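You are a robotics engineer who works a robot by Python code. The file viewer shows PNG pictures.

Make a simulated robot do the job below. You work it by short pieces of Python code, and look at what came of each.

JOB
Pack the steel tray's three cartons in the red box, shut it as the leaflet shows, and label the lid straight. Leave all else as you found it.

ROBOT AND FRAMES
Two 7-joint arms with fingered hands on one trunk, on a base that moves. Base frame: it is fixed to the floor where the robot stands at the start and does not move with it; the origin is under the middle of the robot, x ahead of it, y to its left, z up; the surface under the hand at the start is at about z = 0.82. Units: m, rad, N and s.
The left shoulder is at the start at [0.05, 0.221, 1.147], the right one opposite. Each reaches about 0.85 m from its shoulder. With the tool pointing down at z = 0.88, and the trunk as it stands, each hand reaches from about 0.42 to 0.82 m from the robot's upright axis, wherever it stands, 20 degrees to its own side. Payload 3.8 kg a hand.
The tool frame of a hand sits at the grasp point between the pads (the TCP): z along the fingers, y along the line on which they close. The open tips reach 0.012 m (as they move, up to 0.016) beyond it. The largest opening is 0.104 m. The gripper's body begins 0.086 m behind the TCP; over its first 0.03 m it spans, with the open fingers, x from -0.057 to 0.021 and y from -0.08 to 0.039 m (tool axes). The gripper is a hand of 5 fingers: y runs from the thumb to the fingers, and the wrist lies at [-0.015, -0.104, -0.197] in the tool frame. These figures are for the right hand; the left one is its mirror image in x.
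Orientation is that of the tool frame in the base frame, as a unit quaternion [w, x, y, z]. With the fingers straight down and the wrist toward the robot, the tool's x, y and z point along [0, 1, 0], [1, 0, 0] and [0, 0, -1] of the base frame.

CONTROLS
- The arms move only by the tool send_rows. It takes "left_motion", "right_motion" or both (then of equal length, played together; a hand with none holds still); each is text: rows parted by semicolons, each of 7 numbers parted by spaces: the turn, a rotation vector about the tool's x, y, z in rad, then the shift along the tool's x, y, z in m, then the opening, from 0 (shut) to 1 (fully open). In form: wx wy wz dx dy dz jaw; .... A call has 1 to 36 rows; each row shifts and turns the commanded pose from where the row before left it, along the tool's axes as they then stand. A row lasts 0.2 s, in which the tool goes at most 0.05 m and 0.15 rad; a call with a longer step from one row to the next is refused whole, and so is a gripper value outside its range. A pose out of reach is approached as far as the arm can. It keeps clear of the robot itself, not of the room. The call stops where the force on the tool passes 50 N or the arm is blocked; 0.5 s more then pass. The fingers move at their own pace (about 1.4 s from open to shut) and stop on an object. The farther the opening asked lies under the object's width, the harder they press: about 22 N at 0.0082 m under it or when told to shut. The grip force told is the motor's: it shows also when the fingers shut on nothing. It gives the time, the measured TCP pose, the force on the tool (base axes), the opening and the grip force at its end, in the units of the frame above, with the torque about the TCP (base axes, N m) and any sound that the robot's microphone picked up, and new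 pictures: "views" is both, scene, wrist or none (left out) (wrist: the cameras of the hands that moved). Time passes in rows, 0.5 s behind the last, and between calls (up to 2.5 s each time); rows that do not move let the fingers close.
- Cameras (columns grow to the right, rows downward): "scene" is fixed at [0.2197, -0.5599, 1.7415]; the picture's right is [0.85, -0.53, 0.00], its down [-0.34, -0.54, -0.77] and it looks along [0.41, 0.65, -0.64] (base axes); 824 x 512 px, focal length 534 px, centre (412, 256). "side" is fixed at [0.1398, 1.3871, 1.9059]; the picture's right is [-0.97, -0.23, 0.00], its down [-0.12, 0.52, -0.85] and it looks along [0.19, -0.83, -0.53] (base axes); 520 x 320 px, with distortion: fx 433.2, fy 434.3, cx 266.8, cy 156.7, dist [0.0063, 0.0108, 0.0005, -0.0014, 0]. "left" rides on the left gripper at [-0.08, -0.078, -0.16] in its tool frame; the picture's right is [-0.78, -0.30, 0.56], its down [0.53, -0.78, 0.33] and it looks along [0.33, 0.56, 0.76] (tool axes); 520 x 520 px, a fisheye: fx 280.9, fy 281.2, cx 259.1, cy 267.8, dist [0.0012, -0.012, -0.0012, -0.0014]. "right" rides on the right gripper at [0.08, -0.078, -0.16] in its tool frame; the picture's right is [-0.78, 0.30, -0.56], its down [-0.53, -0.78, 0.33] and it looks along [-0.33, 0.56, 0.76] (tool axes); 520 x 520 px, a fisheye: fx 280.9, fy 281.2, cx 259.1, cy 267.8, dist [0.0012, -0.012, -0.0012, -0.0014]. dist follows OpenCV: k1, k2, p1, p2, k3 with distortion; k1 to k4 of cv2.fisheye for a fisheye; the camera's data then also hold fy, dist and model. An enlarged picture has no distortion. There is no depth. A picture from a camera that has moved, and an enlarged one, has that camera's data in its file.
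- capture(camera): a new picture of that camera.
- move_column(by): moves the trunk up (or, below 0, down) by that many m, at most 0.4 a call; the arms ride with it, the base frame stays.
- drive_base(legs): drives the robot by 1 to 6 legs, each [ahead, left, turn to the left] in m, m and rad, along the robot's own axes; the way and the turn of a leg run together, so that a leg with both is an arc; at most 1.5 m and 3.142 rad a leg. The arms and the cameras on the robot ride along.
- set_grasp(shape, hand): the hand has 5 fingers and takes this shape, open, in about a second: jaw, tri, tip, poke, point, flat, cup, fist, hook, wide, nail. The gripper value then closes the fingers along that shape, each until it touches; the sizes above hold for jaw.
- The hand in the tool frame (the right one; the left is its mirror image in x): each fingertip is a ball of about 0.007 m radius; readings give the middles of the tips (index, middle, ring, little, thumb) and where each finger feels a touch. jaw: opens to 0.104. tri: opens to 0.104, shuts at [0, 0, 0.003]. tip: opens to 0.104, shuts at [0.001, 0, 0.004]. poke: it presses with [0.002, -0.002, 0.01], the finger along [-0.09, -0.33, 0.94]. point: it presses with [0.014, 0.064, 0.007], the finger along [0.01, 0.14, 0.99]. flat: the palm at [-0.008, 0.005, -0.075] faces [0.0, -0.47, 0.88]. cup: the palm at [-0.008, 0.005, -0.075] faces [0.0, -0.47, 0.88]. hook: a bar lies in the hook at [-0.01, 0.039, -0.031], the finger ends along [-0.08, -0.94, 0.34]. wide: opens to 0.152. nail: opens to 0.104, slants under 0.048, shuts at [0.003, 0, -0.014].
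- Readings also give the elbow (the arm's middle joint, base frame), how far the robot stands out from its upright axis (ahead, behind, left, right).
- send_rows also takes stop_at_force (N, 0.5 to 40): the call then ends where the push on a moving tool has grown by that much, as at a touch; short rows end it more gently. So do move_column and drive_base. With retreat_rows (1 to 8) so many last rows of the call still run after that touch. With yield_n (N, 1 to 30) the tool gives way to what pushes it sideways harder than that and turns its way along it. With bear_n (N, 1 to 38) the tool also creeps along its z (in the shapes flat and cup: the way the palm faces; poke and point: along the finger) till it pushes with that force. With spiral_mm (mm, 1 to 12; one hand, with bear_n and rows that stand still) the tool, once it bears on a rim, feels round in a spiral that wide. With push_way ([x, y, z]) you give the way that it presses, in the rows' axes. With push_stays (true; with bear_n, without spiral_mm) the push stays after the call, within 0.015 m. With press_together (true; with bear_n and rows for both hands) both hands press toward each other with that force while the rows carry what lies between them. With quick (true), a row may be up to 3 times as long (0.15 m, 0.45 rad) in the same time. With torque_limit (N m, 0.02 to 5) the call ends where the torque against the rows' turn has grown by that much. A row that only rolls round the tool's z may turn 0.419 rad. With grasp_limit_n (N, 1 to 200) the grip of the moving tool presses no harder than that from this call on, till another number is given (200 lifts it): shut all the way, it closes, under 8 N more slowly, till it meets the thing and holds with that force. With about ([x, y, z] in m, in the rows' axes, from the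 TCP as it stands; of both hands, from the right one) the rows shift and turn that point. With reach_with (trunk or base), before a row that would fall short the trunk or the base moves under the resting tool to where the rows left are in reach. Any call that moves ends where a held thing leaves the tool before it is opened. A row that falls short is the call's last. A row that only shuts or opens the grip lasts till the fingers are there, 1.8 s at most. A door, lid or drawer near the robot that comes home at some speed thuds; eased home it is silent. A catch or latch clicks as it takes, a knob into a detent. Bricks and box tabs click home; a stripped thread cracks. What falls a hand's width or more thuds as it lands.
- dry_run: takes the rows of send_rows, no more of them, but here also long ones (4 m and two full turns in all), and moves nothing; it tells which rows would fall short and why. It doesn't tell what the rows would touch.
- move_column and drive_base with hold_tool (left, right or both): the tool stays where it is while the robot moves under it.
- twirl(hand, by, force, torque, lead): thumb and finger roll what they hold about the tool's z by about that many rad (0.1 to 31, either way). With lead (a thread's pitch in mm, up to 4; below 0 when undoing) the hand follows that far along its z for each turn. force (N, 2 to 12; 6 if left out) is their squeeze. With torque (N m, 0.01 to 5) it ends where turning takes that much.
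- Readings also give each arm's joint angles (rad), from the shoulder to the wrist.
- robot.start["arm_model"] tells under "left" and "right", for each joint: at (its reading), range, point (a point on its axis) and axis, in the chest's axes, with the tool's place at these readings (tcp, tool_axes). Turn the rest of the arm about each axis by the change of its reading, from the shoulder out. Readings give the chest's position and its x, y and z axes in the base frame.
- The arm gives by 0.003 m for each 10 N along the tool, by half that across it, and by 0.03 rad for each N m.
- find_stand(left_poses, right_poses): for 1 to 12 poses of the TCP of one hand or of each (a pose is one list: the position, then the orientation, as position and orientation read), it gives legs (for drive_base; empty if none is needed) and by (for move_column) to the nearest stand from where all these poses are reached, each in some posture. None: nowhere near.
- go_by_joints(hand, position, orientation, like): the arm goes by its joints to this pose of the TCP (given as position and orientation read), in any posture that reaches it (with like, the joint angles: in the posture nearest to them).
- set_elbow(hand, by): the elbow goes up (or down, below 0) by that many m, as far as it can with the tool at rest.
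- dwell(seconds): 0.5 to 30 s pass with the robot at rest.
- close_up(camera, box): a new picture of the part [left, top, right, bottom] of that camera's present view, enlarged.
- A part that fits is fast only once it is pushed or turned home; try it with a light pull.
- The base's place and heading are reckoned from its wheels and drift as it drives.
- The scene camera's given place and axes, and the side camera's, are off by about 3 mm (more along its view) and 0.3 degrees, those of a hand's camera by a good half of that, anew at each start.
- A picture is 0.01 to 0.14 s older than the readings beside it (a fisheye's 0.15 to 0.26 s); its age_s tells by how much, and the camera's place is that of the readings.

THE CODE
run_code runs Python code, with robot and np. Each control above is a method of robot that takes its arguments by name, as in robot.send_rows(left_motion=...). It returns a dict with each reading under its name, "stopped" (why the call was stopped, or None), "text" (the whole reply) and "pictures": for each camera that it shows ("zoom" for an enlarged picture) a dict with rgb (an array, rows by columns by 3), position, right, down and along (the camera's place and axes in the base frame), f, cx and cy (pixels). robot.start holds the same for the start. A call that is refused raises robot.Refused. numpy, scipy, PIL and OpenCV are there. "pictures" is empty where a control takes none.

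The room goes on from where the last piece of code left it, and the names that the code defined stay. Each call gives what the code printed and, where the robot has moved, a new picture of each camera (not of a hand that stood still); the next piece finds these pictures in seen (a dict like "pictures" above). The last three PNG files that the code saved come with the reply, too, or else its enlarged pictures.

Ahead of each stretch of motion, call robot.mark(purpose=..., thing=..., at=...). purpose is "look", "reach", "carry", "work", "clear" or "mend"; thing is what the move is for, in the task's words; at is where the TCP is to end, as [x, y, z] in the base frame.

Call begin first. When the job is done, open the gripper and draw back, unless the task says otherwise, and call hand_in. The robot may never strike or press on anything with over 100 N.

Request:
begin()

```text
The code runs in /workdir/runs/start0.
t: 0.0
left_position: [0.5538, 0.1879, 0.9951]
left_orientation: [0.0, 0.707, 0.707, 0.0]
left_force: [0.1, -0.2, -0.3]
left_moment: [0.05, -0.01, 0.01]
left_finger_gap: 0.1038
left_gripper_force: 0.0
left_shape: jaw
left_fingertips: [[-0.0055, 0.058, 0.0031], [0.0112, 0.0585, 0.0042], [0.0278, 0.06, 0.0], [0.0427, 0.0567, -0.0188], [-0.0005, -0.0591, 0.0021]]
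left_joint angles: [0.817, 0.241, -0.199, 1.934, 0.257, -1.904, 0.283]
left_elbow: [0.2518, 0.2823, 0.9443]
right_position: [0.436, -0.243, 0.9358]
right_orientation: [0.0, 0.707, 0.707, 0.0]
right_force: [0.4, 0.4, 0.6]
right_moment: [-0.04, -0.01, 0.0]
right_finger_gap: 0.1036
right_gripper_force: 0.1
right_shape: jaw
right_fingertips: [[0.006, 0.0585, 0.0039], [-0.0104, 0.0593, 0.0033], [-0.0285, 0.0582, -0.0001], [-0.0432, 0.0572, -0.019], [0.0007, -0.0582, 0.0017]]
right_joint angles: [0.312, 0.541, 0.0, 2.396, 0.492, -1.824, 0.401]
right_elbow: [0.1228, -0.3672, 0.9027]
trunk travel left (down, up): [-0.225, 0.231]
robot x, y, heading: [0.0015, 0.002, -0.001]
stands out: [0.63, 0.324, 0.347, 0.444]
chest position: [0.0096, 0.0006, 1.152]
chest axes: [[0.99, 0.0, -0.141], [0.0, 1.0, 0.0], [0.141, 0.0, 0.99]]
at 0 s; pictures: scene, right, left, side
```

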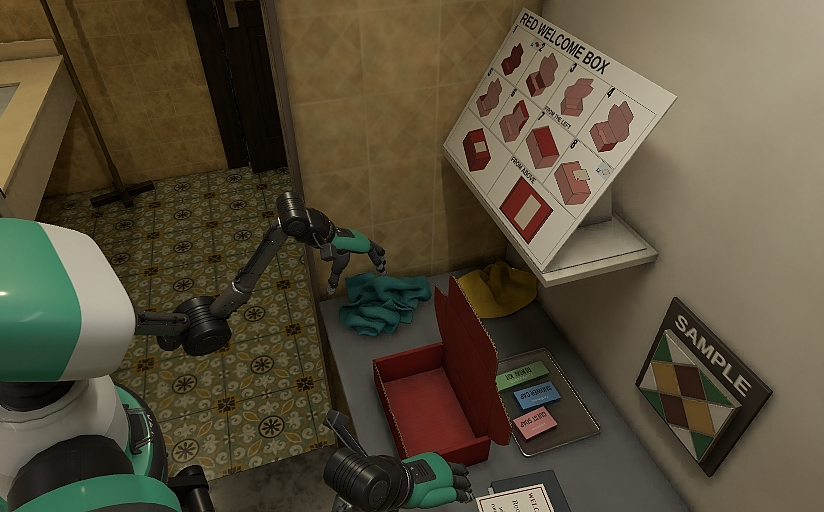

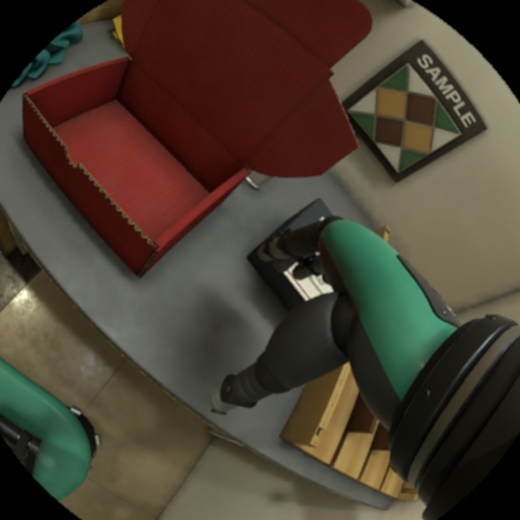

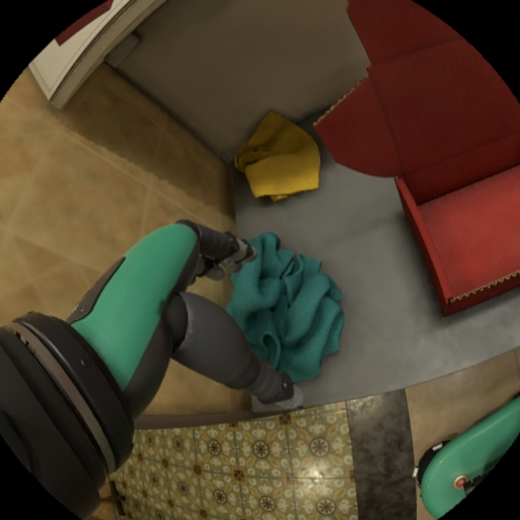

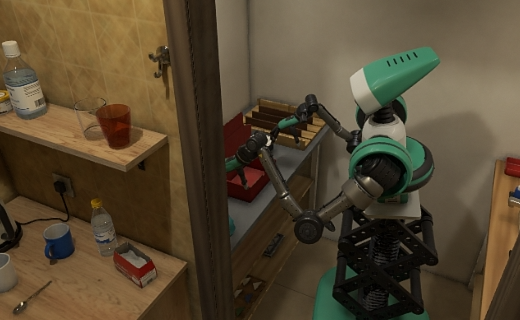

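```python
from PIL import Image
import cv2
def save(p,name):
    Image.fromarray(np.asarray(p['rgb']).astype(np.uint8)).save(name)
print(robot.start.keys())
r=robot.close_up(camera='scene',box=[430,0,700,290]); print(r['text']); z1=r['pictures']['zoom']; save(z1,'z1.png')
r=robot.close_up(camera='scene',box=[350,260,630,512]); z2=r['pictures']['zoom']; save(z2,'z2.png')
print({k:v for k,v in z2.items() if k!='rgb'}, z2['rgb'].shape)
print(robot.start['arm_model'])
```

```text
dict_keys(['stopped', 'text', 't', 'left_position', 'left_orientation', 'left_force', 'left_moment', 'left_finger_gap', 'left_gripper_force', 'left_shape', 'left_fingertips', 'left_joint angles', 'left_elbow', 'right_position', 'right_orientation', 'right_force', 'right_moment', 'right_finger_gap', 'right_gripper_force', 'right_shape', 'right_fingertips', 'right_joint angles', 'right_elbow', 'trunk travel left (down, up)', 'robot x, y, heading', 'stands out', 'chest position', 'chest axes', 'pictures', 'arm_model'])
1.77 times; it has an f, cx and cy of its own
{'position': array([ 0.2197, -0.5599,  1.7415]), 'right': array([ 0.8476, -0.5306,  0.    ]), 'down': array([-0.3407, -0.5442, -0.7666]), 'along': array([ 0.4068,  0.6498, -0.6421]), 'f': 1085.0, 'cx': 253.5, 'cy': -8.1, 'age_s': 0.041} (512, 824, 3)
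{'left': {'at': [0.81647, 0.24068, -0.19914, 1.93295, 0.25604, -1.90363, 0.28327], 'range': [[-1.15192, 2.96706], [-0.40143, 2.56563], [-2.56563, 2.56563], [0.03491, 2.51327], [-2.86234, 2.86234], [-2.00713, 2.00713], [-3.00197, 3.00197]], 'point': [[0.0398, 0.1521, 0.0001], [0.0398, 0.2211, 0.0001], [0.1019, 0.242, -0.0581], [0.2674, 0.285, -0.1739], [0.3373, 0.2619, -0.0935], [0.4285, 0.203, 0.1014], [0.4675, 0.203, 0.0625]], 'axis': [[0.0, -1.0, 0.0], [0.6847, 0.0, 0.7288], [-0.7078, -0.2383, 0.665], [0.0349, -0.952, -0.3041], [-0.409, 0.2641, -0.8735], [-0.1972, -0.9602, -0.1979], [-0.7084, 0.0, 0.7058]], 'slides': [False, False, False, False, False, False, False], 'tcp': [0.5597, 0.188, -0.0792], 'tool_axes': [[0.0, 1.0, 0.0], [0.99, 0.0, 0.141], [0.141, 0.0, -0.99]]}, 'right': {'at': [0.31154, 0.54088, -0.0007, 2.39704, 0.49218, -1.82352, 0.4023], 'range': [[-1.15192, 2.96706], [-0.40143, 2.56563], [-2.56563, 2.56563], [0.03491, 2.51327], [-2.86234, 2.86234], [-2.00713, 2.00713], [-3.00197, 3.00197]], 'point': [[0.0398, -0.1521, 0.0001], [0.0398, -0.2211, 0.0001], [0.0629, -0.2662, -0.0714], [0.1448, -0.3715, -0.2291], [0.2182, -0.342, -0.154], [0.3189, -0.2574, 0.0261], [0.3579, -0.2574, -0.0127]], 'axis': [[0.0, -1.0, 0.0], [-0.9518, 0.0, -0.3067], [0.2629, -0.515, -0.8159], [-0.1573, -0.8572, 0.4903], [0.4517, 0.3791, 0.8076], [0.2763, -0.9202, 0.2773], [0.7084, 0.0, -0.7059]], 'slides': [False, False, False, False, False, False, False], 'tcp': [0.4501, -0.2424, -0.1544], 'tool_axes': [[0.0, 1.0, 0.0], [0.99, 0.0, 0.1409], [0.1409, 0.0, -0.99]]}}
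at 0 s; pictures: z1.png, z2.png
```

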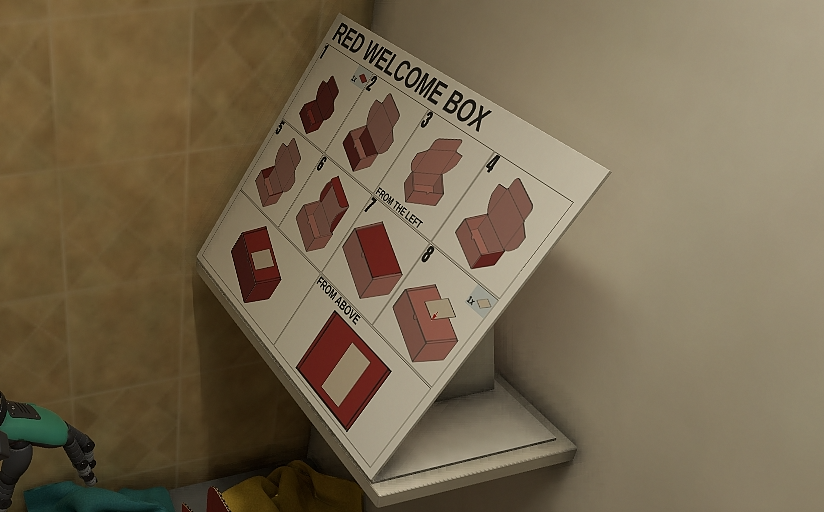

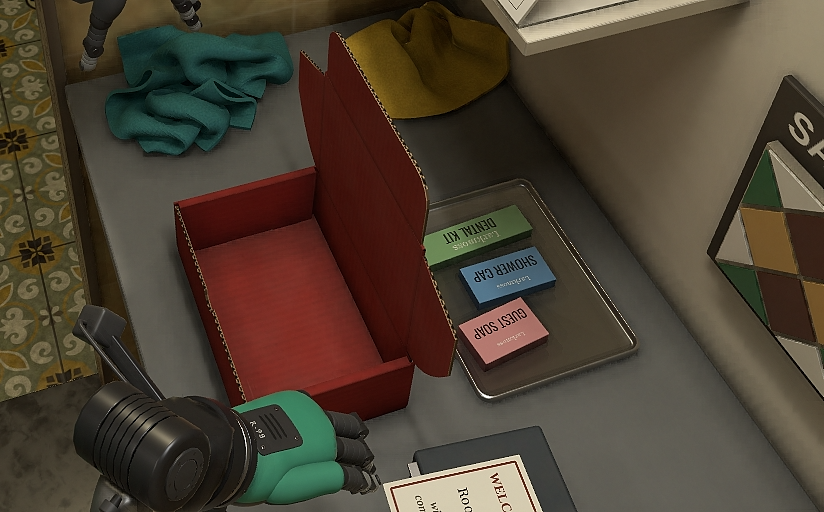

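```python
for i,b in enumerate([[470,20,610,110],[520,70,660,200],[450,100,590,250]]):
    r=robot.close_up(camera='scene',box=b); save(r['pictures']['zoom'],f'l{i}.png'); print(r['text'])
```

```text
5.69 times; it has an f, cx and cy of its own
3.94 times; it has an f, cx and cy of its own
3.41 times; it has an f, cx and cy of its own
at 0 s; pictures: l0.png, l1.png, l2.png
```

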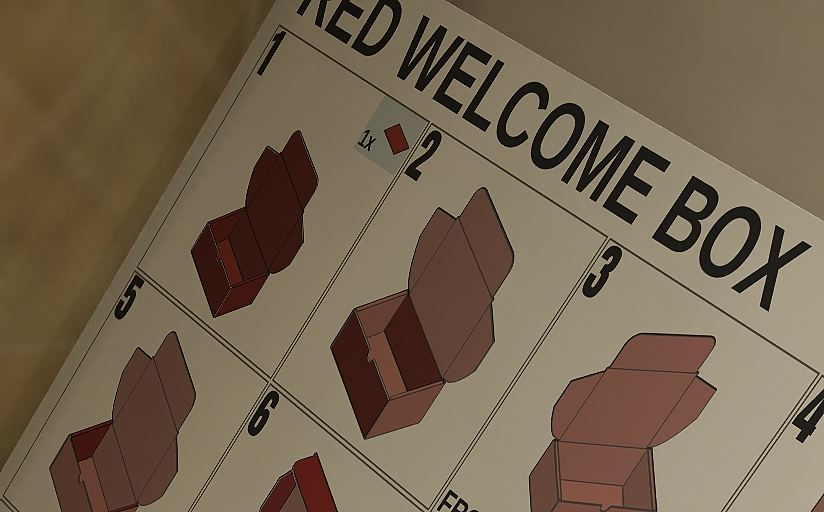

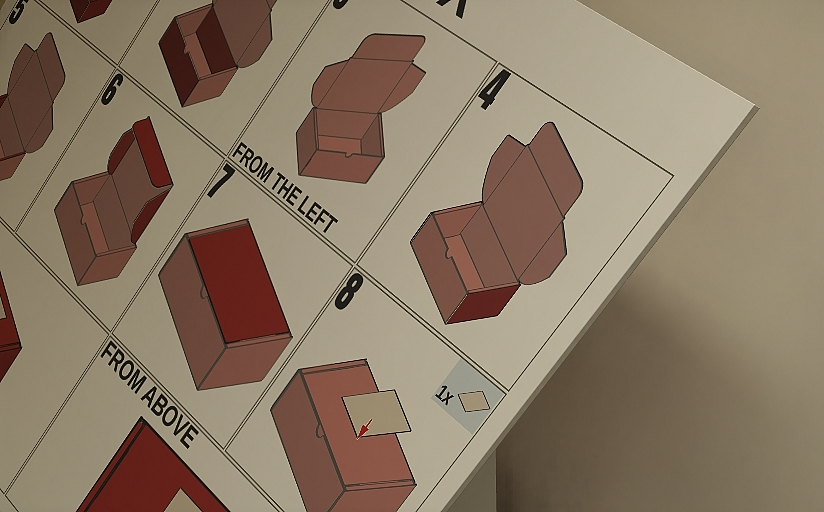

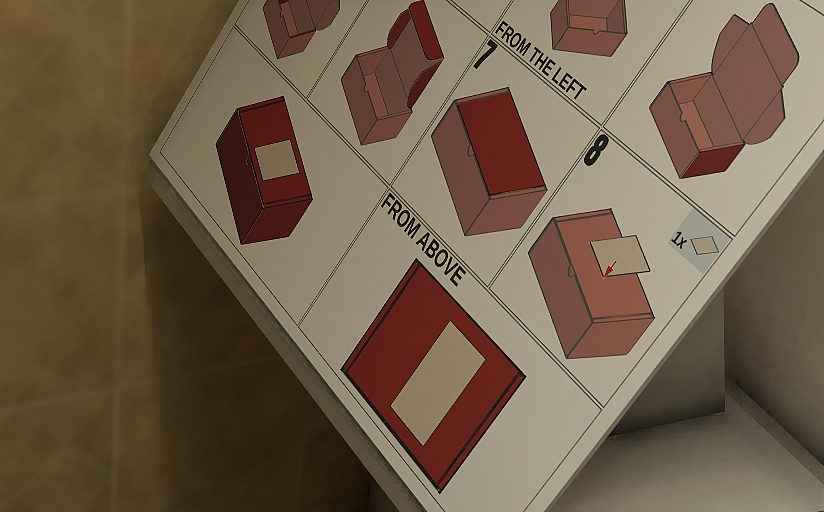

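```python
S=robot.start['pictures']['scene']
print({k:v for k,v in S.items() if k!='rgb'})
def ray(p,u,v):
    if p.get('model','')=='fisheye' or ('dist' in p and len(p['dist'])==4):
        K=np.array([[p['f'],0,p['cx']],[0,p.get('fy',p['f']),p['cy']],[0,0,1]],float)
        xy=cv2.fisheye.undistortPoints(np.array([[[u,v]]],float),K,np.array(p['dist'],float))[0,0]
    elif 'dist' in p and p['dist'] is not None:
        K=np.array([[p['f'],0,p['cx']],[0,p.get('fy',p['f']),p['cy']],[0,0,1]],float)
        xy=cv2.undistortPoints(np.array([[[u,v]]],float),K,np.array(p['dist'],float))[0,0]
    else:
        xy=[(u-p['cx'])/p['f'],(v-p['cy'])/p.get('fy',p['f'])]
    d=np.array(p['along'])+xy[0]*np.array(p['right'])+xy[1]*np.array(p['down'])
    return np.array(p['position'],float),d/np.linalg.norm(d)
def atz(p,u,v,z):
    o,d=ray(p,u,v); return o+d*(z-o[2])/d[2]
def proj(p,P):
    P=np.atleast_2d(np.array(P,float))-np.array(p['position'])
    c=np.stack([P@np.array(p['right']),P@np.array(p['down']),P@np.array(p['along'])],1)
    K=np.array([[p['f'],0,p['cx']],[0,p.get('fy',p['f']),p['cy']],[0,0,1]],float)
    if 'dist' in p and p['dist'] is not None and len(p['dist'])==4:
        k=p['dist']; rr=np.hypot(c[:,0],c[:,1]); th=np.arctan2(rr,c[:,2])
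        td=th*(1+k[0]*th**2+k[1]*th**4+k[2]*th**6+k[3]*th**8)
        s=td/np.maximum(rr,1e-9)
        return np.stack([K[0,0]*c[:,0]*s+K[0,2],K[1,1]*c[:,1]*s+K[1,2]],1)
    if 'dist' in p and p['dist'] is not None:
        return cv2.projectPoints(c,np.zeros(3),np.zeros(3),K,np.array(p['dist'],float))[0][:,0]
    return np.stack([K[0,0]*c[:,0]/c[:,2]+K[0,2],K[1,1]*c[:,1]/c[:,2]+K[1,2]],1)
def tri(*obs):
    A=np.zeros((3,3));b=np.zeros(3);rs=[]
    for p,u,v in obs:
        o,d=ray(p,u,v);M=np.eye(3)-np.outer(d,d);A+=M;b+=M@o;rs.append((o,M))
    X=np.linalg.solve(A,b)
    return X,[round(float(np.linalg.norm(M@(X-o))),4) for o,M in rs]
# mosaic
src=np.float32([[526,9],[677,97],[541,271],[444,147]])
W,H=1500,1200
Hm=cv2.getPerspectiveTransform(np.float32([[0,0],[W,0],[W,H],[0,H]]),src)
yy,xx=np.mgrid[0:H,0:W]
pts=cv2.perspectiveTransform(np.stack([xx,yy],-1).astype(np.float32),Hm)
out=np.zeros((H,W,3),np.uint8)
for x0 in (440,555):
  for y0 in (0,65,130,195):
    z=robot.close_up(camera='scene',box=[x0,y0,x0+137,y0+85])['pictures']['zoom']
    mu=(pts[...,0]-S['cx'])/S['f']*z['f']+z['cx']; mv=(pts[...,1]-S['cy'])/S['f']*z['f']+z['cy']
    ok=(mu>2)&(mu<820)&(mv>2)&(mv<508)
    w=cv2.remap(np.asarray(z['rgb']).astype(np.uint8),mu.astype(np.float32),mv.astype(np.float32),cv2.INTER_CUBIC)
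    out[ok]=w[ok]
Image.fromarray(np.clip(out*1.5,0,255).astype(np.uint8)).save('leaf.png')
```

```text
{'position': array([ 0.2197, -0.5599,  1.7415]), 'right': array([ 0.8476, -0.5306,  0.    ]), 'down': array([-0.3407, -0.5442, -0.7666]), 'along': array([ 0.4068,  0.6498, -0.6421]), 'f': 534.0, 'cx': 412.0, 'cy': 256.0, 'age_s': 0.041}
at 0 s; pictures: leaf.png
```

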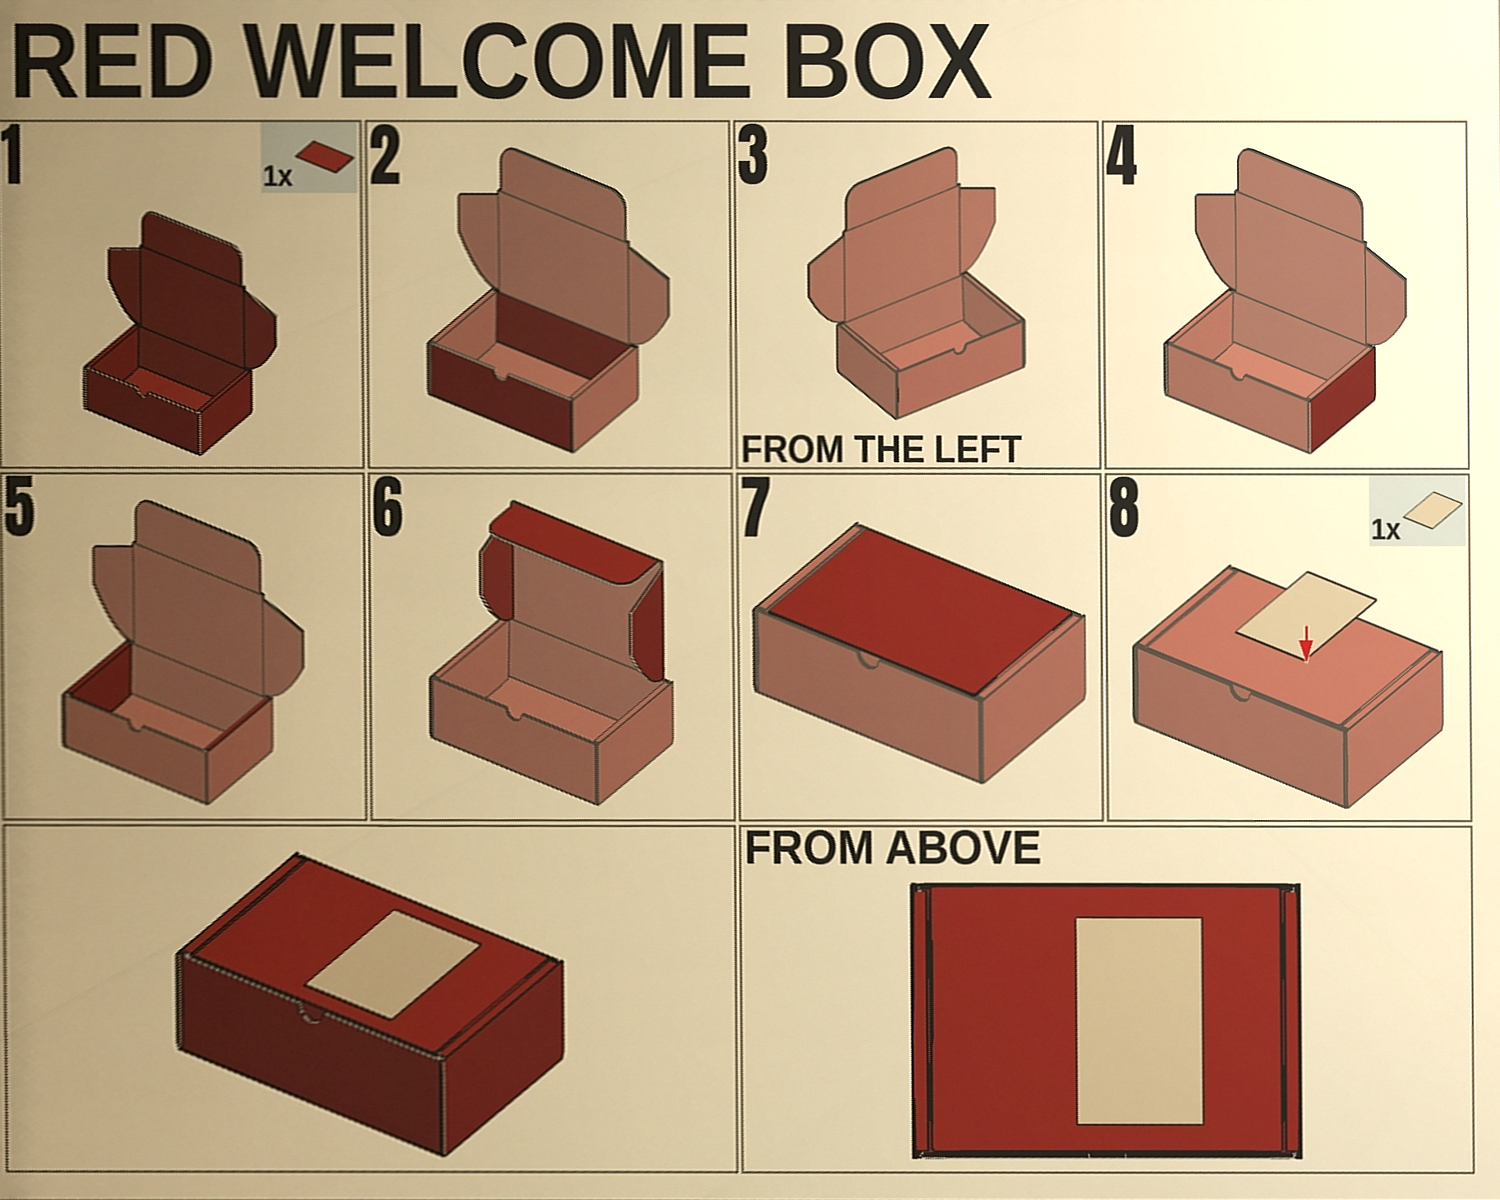

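```python
Z={}
def cu(cam,box,name):
    r=robot.close_up(camera=cam,box=box); z=r['pictures']['zoom']; Z[name]=z; save(z,name+'.png'); return z
cu('scene',[480,340,610,465],'tray')
cu('scene',[440,430,600,512],'label')
cu('right',[200,170,420,390],'rlabel')
print({k:v for k,v in robot.start['pictures']['right'].items() if k!='rgb'})
```

```text
{'position': array([ 0.3579, -0.1628,  1.0974]), 'right': array([ 0.2956, -0.7769,  0.5559]), 'down': array([-0.7774, -0.5338, -0.3328]), 'along': array([ 0.5553, -0.3337, -0.7617]), 'f': 280.9, 'cx': 259.1, 'cy': 267.8, 'fy': 281.2, 'dist': array([ 0.0012, -0.012 , -0.0012, -0.0014]), 'model': 'fisheye', 'age_s': 0.247}
at 0 s; pictures: tray.png, label.png, rlabel.png
```

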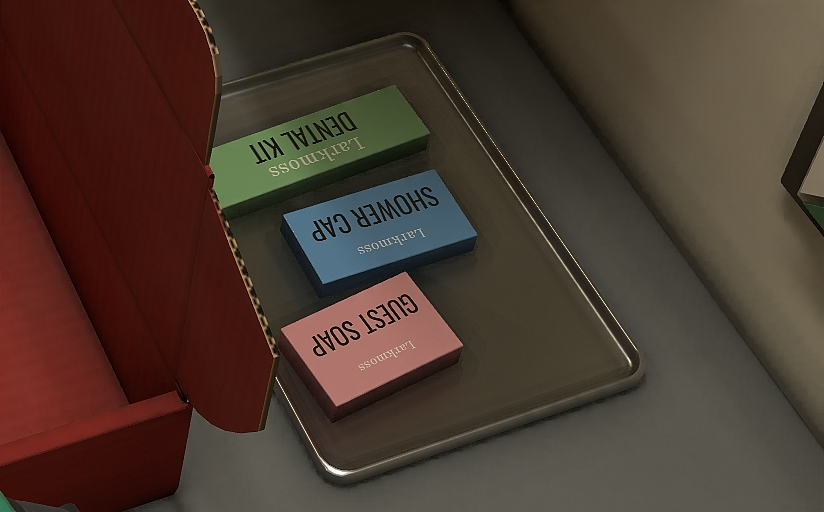

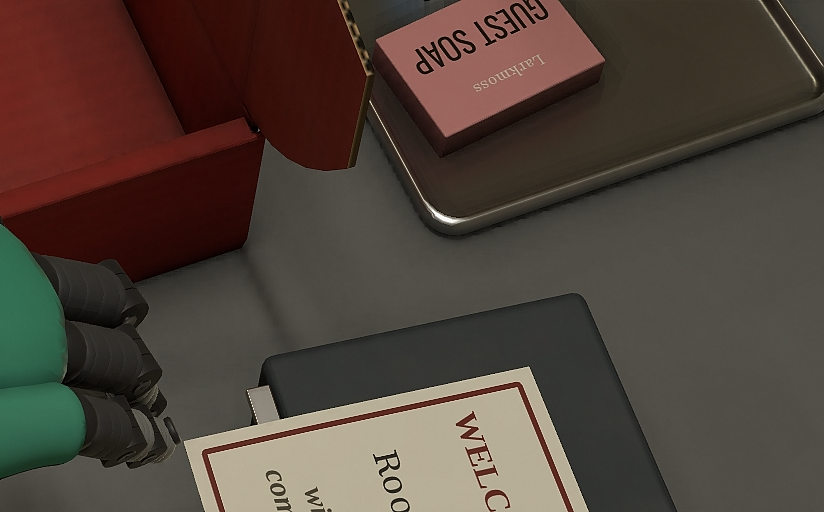

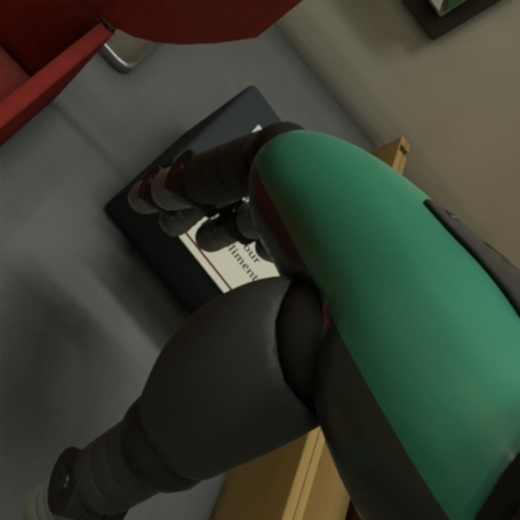

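```python
cu('scene',[360,265,530,470],'sbox')
cu('right',[10,0,390,290],'rbox')
cu('left',[300,0,520,330],'lbox')
```

```text
at 0 s; pictures: sbox.png, rbox.png, lbox.png
```

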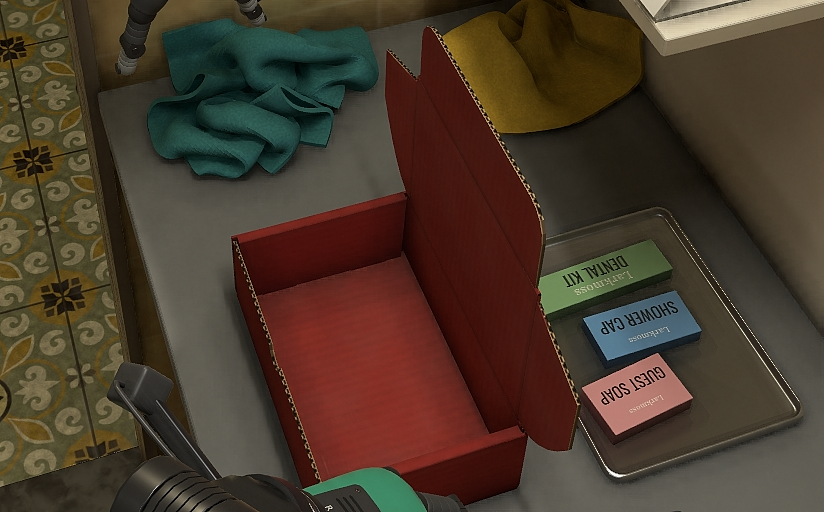

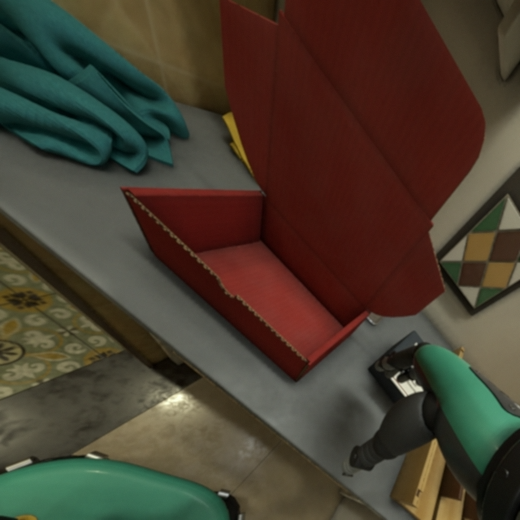

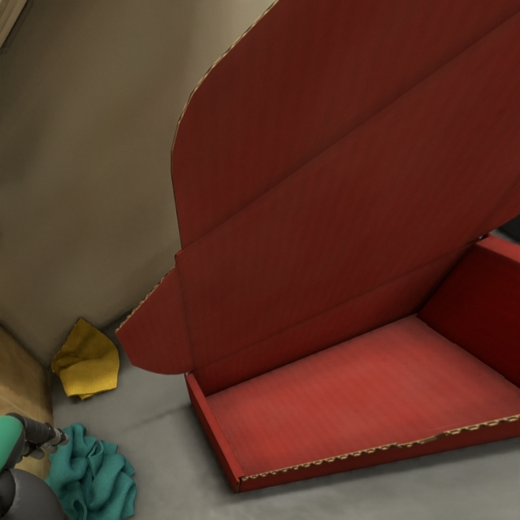

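```python
np.set_printoptions(precision=4,suppress=True)
s,rb,lb=Z['sbox'],Z['rbox'],Z['lbox']
R0=robot.start['pictures']['right'];L0=robot.start['pictures']['left']
print('FLtop',tri((s,233,237),(rb,122,188),(lb,240,478)))
print('BLtop',tri((s,405,192),(rb,262,191),(lb,186,373)))
print('BRtop',tri((s,527,434),(rb,369,313)))
print('BLfloor',tri((s,403,254),(rb,261,240)))
print('lidTL',tri((s,417,78),(rb,277,22),(lb,177,255)))
print('lidTR',tri((s,538,290),(rb,430,224)))
print('wingL',tri((s,388,50),(lb,116,332)))
print('wingR',tri((s,580,404),(rb,444,290)))
print('wingR2',tri((s,571,449),(rb,424,310)))
print('notch',tri((s,274,358),(rb,229,294),(lb,418,444)))
for z in (0.82,0.89,0.90):
  print(z,atz(rb,308,366,z),atz(rb,297,381,z),atz(s,519,489,z),atz(lb,236,492,z))
t=Z['tray']
for z in (0.84,0.845):
  print('z',z)
  for n,ps in dict(pink=[(280,328),(405,271),(463,345),(335,407)],blue=[(283,214),(435,169),(478,235),(323,284)],green=[(212,148),(395,85),(431,133),(222,208)]).items():
    print(n,[atz(t,*p,z)[:2] for p in ps])
print('tray',[atz(t,*p,0.83)[:2] for p in [(415,30),(650,378),(335,486),(222,83)]])
print('label',tri((Z['label'],582,293),(Z['rlabel'],253,85)),tri((Z['label'],264,357),(Z['rlabel'],104,208)))
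print('shelf',atz(S,543,283,1.1),atz(S,657,256,1.1))
```

```text
FLtop (array([0.5176, 0.0623, 0.8968]), [0.0004, 0.0009, 0.0006])
BLtop (array([0.6616, 0.0273, 0.897 ]), [0.0006, 0.0025, 0.0019])
BRtop (array([ 0.6096, -0.1986,  0.8937]), [0.0004, 0.0004])
BLfloor (array([0.6557, 0.0184, 0.8292]), [0.0, 0.0])
lidTL (array([0.6587, 0.0178, 1.0363]), [0.0009, 0.0009, 0.0007])
lidTR (array([ 0.612 , -0.1848,  1.0396]), [0.0002, 0.0002])
wingL (array([0.6749, 0.0795, 1.0076]), [0.0013, 0.0013])
wingR (array([ 0.5967, -0.2494,  1.0103]), [0.0005, 0.0005])
wingR2 (array([ 0.5917, -0.2536,  0.9735]), [0.0027, 0.0027])
notch (array([ 0.4902, -0.049 ,  0.8862]), [0.0027, 0.0025, 0.0018])
0.82 [ 0.4978 -0.1648  0.82  ] [ 0.466  -0.1638  0.82  ] [ 0.61   -0.1998  0.82  ] [0.518  0.0625 0.82  ]
0.89 [ 0.4625 -0.1643  0.89  ] [ 0.4387 -0.1635  0.89  ] [ 0.5804 -0.2272  0.89  ] [0.5091 0.0719 0.89  ]
0.9 [ 0.4575 -0.1642  0.9   ] [ 0.4348 -0.1635  0.9   ] [ 0.5761 -0.2311  0.9   ] [0.5078 0.0732 0.9   ]
z 0.84
pink [array([ 0.6943, -0.167 ]), array([ 0.7656, -0.1749]), array([ 0.7608, -0.2193]), array([ 0.6888, -0.2119])]
blue [array([ 0.7373, -0.1186]), array([ 0.8196, -0.1383]), array([ 0.8099, -0.1785]), array([ 0.7274, -0.1595])]
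green [array([ 0.733 , -0.0688]), array([ 0.8391, -0.0878]), array([ 0.8334, -0.1206]), array([ 0.7141, -0.0999])]
z 0.845
pink [array([ 0.6917, -0.1692]), array([ 0.7626, -0.177 ]), array([ 0.7578, -0.2212]), array([ 0.6862, -0.2138])]
blue [array([ 0.7345, -0.121 ]), array([ 0.8162, -0.1406]), array([ 0.8067, -0.1806]), array([ 0.7246, -0.1617])]
green [array([ 0.7301, -0.0715]), array([ 0.8356, -0.0904]), array([ 0.83  , -0.1231]), array([ 0.7114, -0.1024])]
tray [array([ 0.8808, -0.0602]), array([ 0.8283, -0.2745]), array([ 0.6679, -0.2377]), array([ 0.7697, -0.0333])]
label (array([ 0.6612, -0.2991,  0.8941]), [0.0002, 0.0002]) (array([ 0.565 , -0.2513,  0.841 ]), [0.0169, 0.0169])
shelf [ 0.7827 -0.0962  1.1   ] [ 1.0146 -0.1539  1.1   ]
at 0 s; pictures: none, as the robot has not moved
```

```python
cu('side',[205,80,345,215],'side1')
cu('left',[0,0,260,200],'lshelf')
cu('scene',[430,120,680,320],'sshelf')
```

```text
at 0 s; pictures: side1.png, lshelf.png, sshelf.png
```

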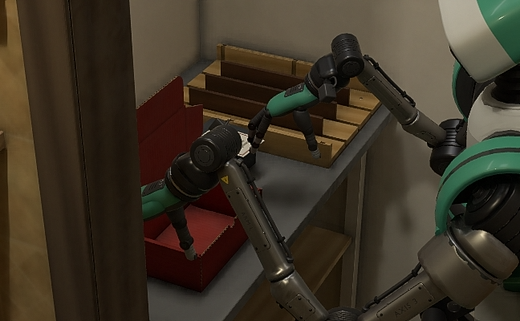

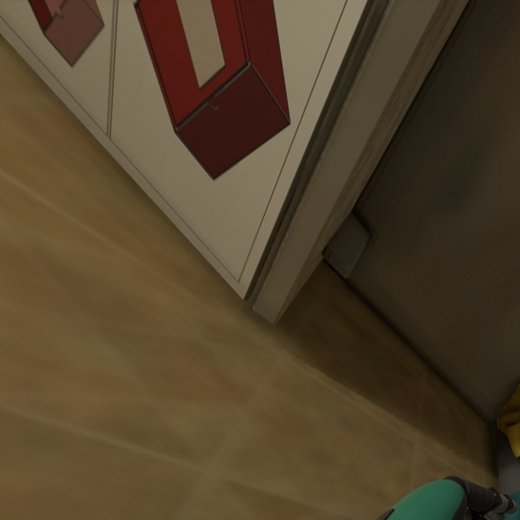

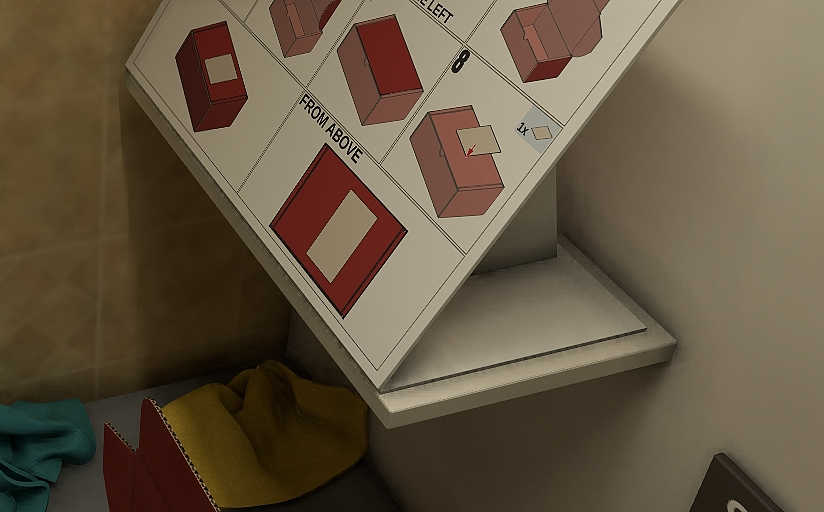

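```python
ls,ss=Z['lshelf'],Z['sshelf']
X,e=tri((ss,125,67),(ls,245,300));print('leaf BL',X,e)
X2,e=tri((ss,176,55),(ls,176,129));print(X2,e)
print(tri((ss,196,131),(ls,289,123)))
zs=X[2]-0.005
ang=np.radians(-13.2)
U=np.array([np.cos(ang),np.sin(ang),0]);V=np.array([-np.sin(ang),np.cos(ang),0]);Zv=np.array([0,0,1.])
C0=np.array([0.5635,-0.068,0])
def tb(P): P=np.array(P,float)-C0; return np.array([P@U,P@V,P[2]])
def bw(u,v,z): return C0+u*U+v*V+z*Zv
for p in [(390,414),(677,342)]: print('shelf',atz(ss,*p,zs),tb(atz(ss,*p,zs)))
print(tb(X))
for p in [(540,307),(600,390),(688,510),(320,301),(345,400)]: print('table',tb(atz(S,*p,0.82)))
for P in [[0.5176, 0.0623, 0.8968],[0.6616, 0.0273, 0.897],[ 0.6096, -0.1986,  0.8937],[0.463,-0.164,0.896],[0.6587, 0.0178, 1.0363],[ 0.612 , -0.1848,  1.0396],[0.6749, 0.0795, 1.0076],[ 0.5967, -0.2494,  1.0103],[0.05,-0.221,1.147],[0.05,0.221,1.147]]: print(tb(P))
def atu(p,u_,v_,uu):
    o,d=ray(p,u_,v_); t_=(uu-(o-C0)@U)/(d@U); return tb(o+t_*d)
print('flap',[atu(s,*p,0.075) for p in [(428,27),(436,32),(540,215),(544,245)]])
print('rwing',[atu(s,*p,0.074) for p in [(538,305),(580,404),(571,449),(555,451),(540,445),(527,432)]])
for n,ps in dict(pink=[(280,328),(405,271),(463,345),(335,407)],blue=[(283,214),(435,169),(478,235),(323,284)],green=[(212,148),(395,85),(431,133),(222,208)]).items():
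    print(n,[tb(atz(t,*p,0.845))[:2] for p in ps])
# heights
for a,b in [((335,407),(333,423)),((463,345),(459,360)),((323,284),(320,298)),((478,235),(474,249)),((431,133),(428,150))]:
    B=atz(t,*b,0.823); o,d=ray(t,*a); k=((B-o)[:2]@d[:2])/(d[:2]@d[:2]); print(o+k*d)
lz=Z['label']
for z in (0.86,0.88,0.9):
  print(z,'label',[tb(atz(lz,*p,z))[:2] for p in [(184,441),(529,367),(588,510)]],'stand',[tb(atz(lz,*p,z))[:2] for p in [(264,357),(582,293)]])
```

```text
leaf BL [0.8142 0.2647 1.1936] [0.0014, 0.0014]
[0.8084 0.1931 1.2401] [0.0009, 0.0009]
(array([0.7912, 0.1384, 1.2041]), [0.0012, 0.0012])
shelf [ 0.7114 -0.1608  1.1886] [ 0.1652 -0.0566  1.1886]
shelf [ 0.912  -0.2072  1.1886] [ 0.3711 -0.056   1.1886]
[0.1681 0.3811 1.1936]
table [0.3634 0.2027 0.82  ]
table [ 0.3616 -0.0502  0.82  ]
table [ 0.3617 -0.3107  0.82  ]
table [-0.1348  0.3944  0.82  ]
table [-0.1431  0.0964  0.82  ]
[-0.0744  0.1164  0.8968]
[0.0737 0.1152 0.897 ]
[ 0.0747 -0.1166  0.8937]
[-0.0759 -0.1164  0.896 ]
[0.0731 0.1053 1.0363]
[ 0.0739 -0.1026  1.0396]
[0.0748 0.169  1.0076]
[ 0.0737 -0.169   1.0103]
[-0.465  -0.2662  1.147 ]
[-0.5659  0.1641  1.147 ]
flap [array([0.075 , 0.0946, 1.0978]), array([0.075 , 0.0804, 1.1051]), array([ 0.075 , -0.0896,  1.0983]), array([ 0.075 , -0.0993,  1.0807])]
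rwing [array([ 0.074 , -0.1051,  1.0273]), array([ 0.074 , -0.1689,  1.009 ]), array([ 0.074 , -0.1696,  0.9585]), array([ 0.074 , -0.1534,  0.9301]), array([ 0.074 , -0.1355,  0.909 ]), array([ 0.074 , -0.1174,  0.897 ])]
pink [array([ 0.1479, -0.0693]), array([ 0.2187, -0.0607]), array([ 0.2241, -0.1048]), array([ 0.1527, -0.114 ])]
blue [array([ 0.1785, -0.0126]), array([ 0.2626, -0.013 ]), array([ 0.2624, -0.0541]), array([ 0.1782, -0.0544])]
green [array([0.163 , 0.0346]), array([0.2701, 0.0403]), array([0.2721, 0.0072]), array([0.1519, 0.0002])]
[ 0.6909 -0.2104  0.836 ]
[ 0.7636 -0.2176  0.8354]
[ 0.7305 -0.1571  0.8346]
[ 0.8135 -0.1761  0.8345]
[ 0.8357 -0.119   0.8366]
0.86 label [array([ 0.015, -0.191]), array([ 0.1331, -0.2052]), array([ 0.1273, -0.2528])] stand [array([ 0.0516, -0.1738]), array([ 0.1629, -0.1882])]
0.88 label [array([ 0.0096, -0.1993]), array([ 0.125 , -0.2132]), array([ 0.1194, -0.2597])] stand [array([ 0.0454, -0.1825]), array([ 0.1542, -0.1965])]
0.9 label [array([ 0.0042, -0.2077]), array([ 0.1169, -0.2212]), array([ 0.1115, -0.2666])] stand [array([ 0.0392, -0.1912]), array([ 0.1455, -0.2049])]
at 0 s; pictures: none, as the robot has not moved
```

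```python
cu('side',[200,150,460,320],'side2')
cu('right',[0,250,300,520],'rbase')
cu('scene',[60,330,400,512],'sbase')
from scipy.spatial.transform import Rotation as Rot
def quat(R): 
    q=Rot.from_matrix(R).as_quat(); return [q[3],q[0],q[1],q[2]]
def mat(q): return Rot.from_quat([q[1],q[2],q[3],q[0]]).as_matrix()
B=np.stack([U,V,Zv],1)
def ori(yaw=0,pitch=0,roll=0):
    # box axes; yaw: y_tool turned from +u to the left; pitch>0: fingers point forward (wrist lower); roll about y_tool
    R=np.array([[0,1,0],[1,0,0],[0,0,-1.]]).T
    return B@Rot.from_euler('z',yaw,degrees=True).as_matrix()@Rot.from_euler('x',roll,degrees=True).as_matrix()@Rot.from_euler('y',-pitch,degrees=True).as_matrix()@R
for yaw in (0,45,90):
  for n,c in dict(pink=(0.189,-0.084),blue=(0.224,-0.03),green=(0.215,0.024)).items():
    r=robot.find_stand(right_poses=[list(bw(*c,0.835))+quat(ori(yaw))]); print(yaw,n,r['text'])
```

```text
0 pink legs: [[0.075, 0.0, 0.0]]
by: -0.1
0 blue legs: [[0.15, 0.0, 0.0]]
by: 0.0
0 green legs: [[0.15, 0.075, 0.0]]
by: 0.0
45 pink legs: [[0.075, 0.0, 0.0]]
by: -0.1
45 blue legs: [[0.075, 0.0, 0.0]]
by: -0.2
45 green legs: [[0.15, 0.0, 0.0]]
by: -0.1
90 pink legs: [[0.15, 0.0, 0.0]]
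by: -0.1
90 blue legs: [[0.15, 0.0, 0.0]]
by: -0.2
90 green legs: [[0.15, 0.0, 0.0]]
by: -0.2
at 0 s; pictures: scene, side, side2.png, rbase.png, sbase.png
```

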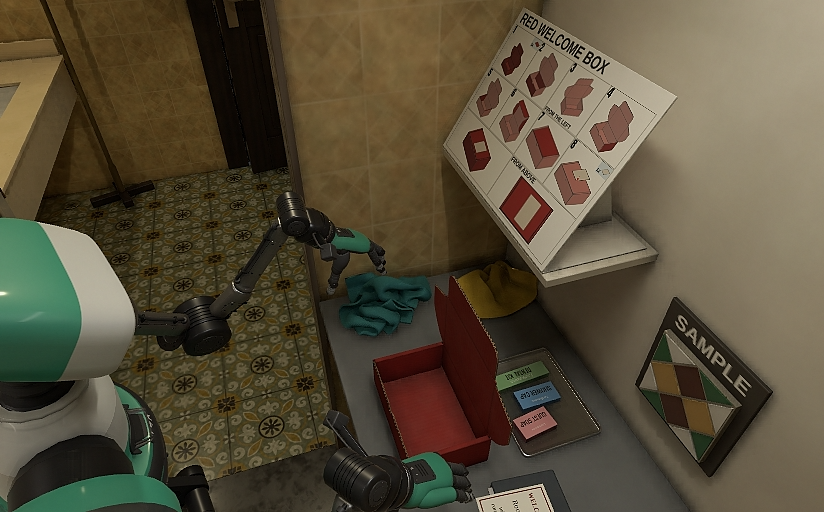

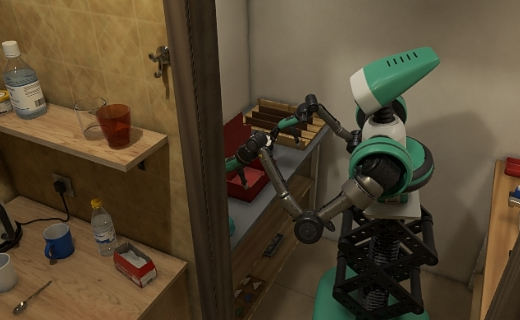

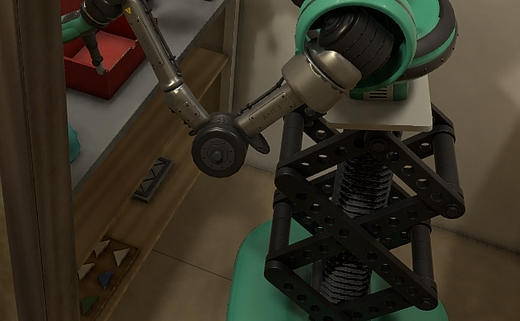

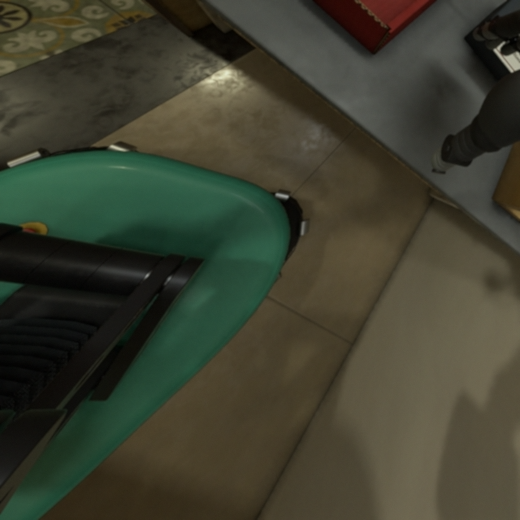

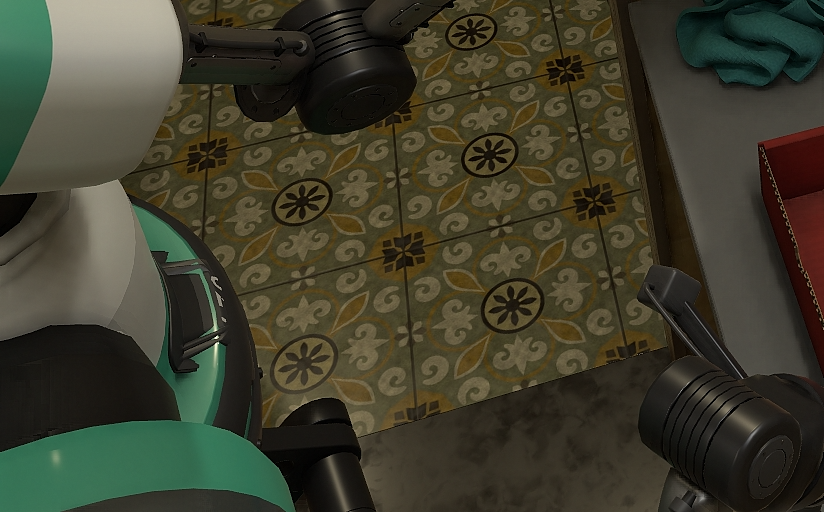

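```python
rbs=Z['rbase']
for z in (0.05,0.15,0.25):
  print(z,[atz(rbs,*p,z)[:2] for p in [(303,228),(283,195),(200,168),(120,147),(25,155),(200,385)]])
print('wall',[tb(atz(rbs,*p,0))[:2] for p in [(430,207),(350,343),(258,519)]])
print('threshold',[tb(atz(rbs,*p,0))[:2] for p in [(250,52),(100,140),(160,15),(0,75)]])
print('table edge',[tb(atz(rbs,*p,0.82))[:2] for p in [(215,5),(440,192),(519,250)]])
s2=Z['side2']
for z in (0.15,0.25,0.35): print(z,[atz(s2,*p,z)[:2] for p in [(232,265),(228,315),(250,232)]])
print('scissor',tri((s2,272,275),(rbs,200,262)))
for z in (0.3,0.4,0.5): print('low shelf',z,[tb(atz(s2,*p,z))[:2] for p in [(228,75),(200,165),(110,310)]])
print(tb([0,0,0]))
s1=Z['side1']
for z in (0.82,0.87,0.9): print('rack',z,[tb(atz(s1,*p,z))[:2] for p in [(331,168),(336,140),(185,85),(380,108)]])
print('rack',[tb(atz(R0,*p,0.82))[:2] for p in [(281,437),(400,495)]], [tb(atz(R0,*p,0.92))[:2] for p in [(313,443),(387,228)]])
```

```text
0.05 [array([ 0.1335, -0.2867]), array([ 0.1975, -0.1795]), array([0.2037, 0.0511]), array([0.1989, 0.2238]), array([0.1392, 0.337 ]), array([-0.1784, -0.2645])]
0.15 [array([ 0.1549, -0.2749]), array([ 0.2128, -0.1779]), array([0.2184, 0.0307]), array([0.2141, 0.1869]), array([0.1601, 0.2893]), array([-0.1272, -0.2548])]
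0.25 [array([ 0.1764, -0.2631]), array([ 0.2281, -0.1763]), array([0.2331, 0.0103]), array([0.2293, 0.15  ]), array([0.181 , 0.2416]), array([-0.076 , -0.2451])]
wall [array([-0.1177, -0.7008]), array([-0.5377, -0.6805]), array([-0.8299, -0.6934])]
threshold [array([-0.073 ,  0.2559]), array([-0.4408,  0.2597]), array([-0.1457,  0.5009]), array([-0.4336,  0.513 ])]
table edge [array([-0.1396,  0.0122]), array([-0.1458, -0.2834]), array([-0.1421, -0.4249])]
0.15 [array([ 0.2411, -0.1462]), array([0.2295, 0.0155]), array([ 0.2073, -0.2749])]
0.25 [array([ 0.2353, -0.0589]), array([0.2244, 0.0936]), array([ 0.2035, -0.1802])]
0.35 [array([0.2295, 0.0284]), array([0.2193, 0.1717]), array([ 0.1997, -0.0856])]
scissor (array([ 0.1043, -0.1003,  0.2119]), [0.0314, 0.0314])
low shelf 0.3 [array([-0.0407, -0.7581]), array([-0.1245, -0.3208]), array([-0.1265,  0.2264])]
low shelf 0.4 [array([-0.0845, -0.6287]), array([-0.1631, -0.2186]), array([-0.165 ,  0.2945])]
low shelf 0.5 [array([-0.1284, -0.4993]), array([-0.2018, -0.1164]), array([-0.2035,  0.3626])]
[-0.5641 -0.0625  0.    ]
rack 0.82 [array([-0.1187, -0.3627]), array([-0.0853, -0.4735]), array([ 0.3263, -0.5581]), array([-0.1199, -0.6514])]
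rack 0.87 [array([-0.1475, -0.2852]), array([-0.1157, -0.391 ]), array([ 0.277 , -0.4716]), array([-0.1486, -0.5606])]
rack 0.9 [array([-0.1648, -0.2388]), array([-0.1339, -0.3414]), array([ 0.2474, -0.4197]), array([-0.1659, -0.5061])]
rack [array([-0.1135, -0.3574]), array([-0.106 , -0.7218])] [array([-0.1266, -0.3133]), array([ 0.2052, -0.3145])]
at 0 s; pictures: none, as the robot has not moved
```

```python
Rd=np.array([[0,1,0],[1,0,0],[0,0,-1.]]).T
for zt in (0.75,0.835,0.95):
  last=None
  for x in np.arange(0.70,1.0,0.01):
    r=robot.find_stand(right_poses=[[x,-0.235,zt]+quat(Rd)])
    k=(str(r.get('legs')),r.get('by'))
    if k!=last: print(zt,round(x,3),k); last=k
    if r.get('legs'): break
```

```text
0.75 0.7 ('[]', -0.2)
0.75 0.75 ('[[0.075, 0.0, 0.0]]', -0.1)
0.835 0.7 ('[[0.075, 0.0, 0.0]]', 0.0)
0.95 0.7 ('[[0.075, 0.0, 0.0]]', 0.0)
at 0 s; pictures: scene, side
```

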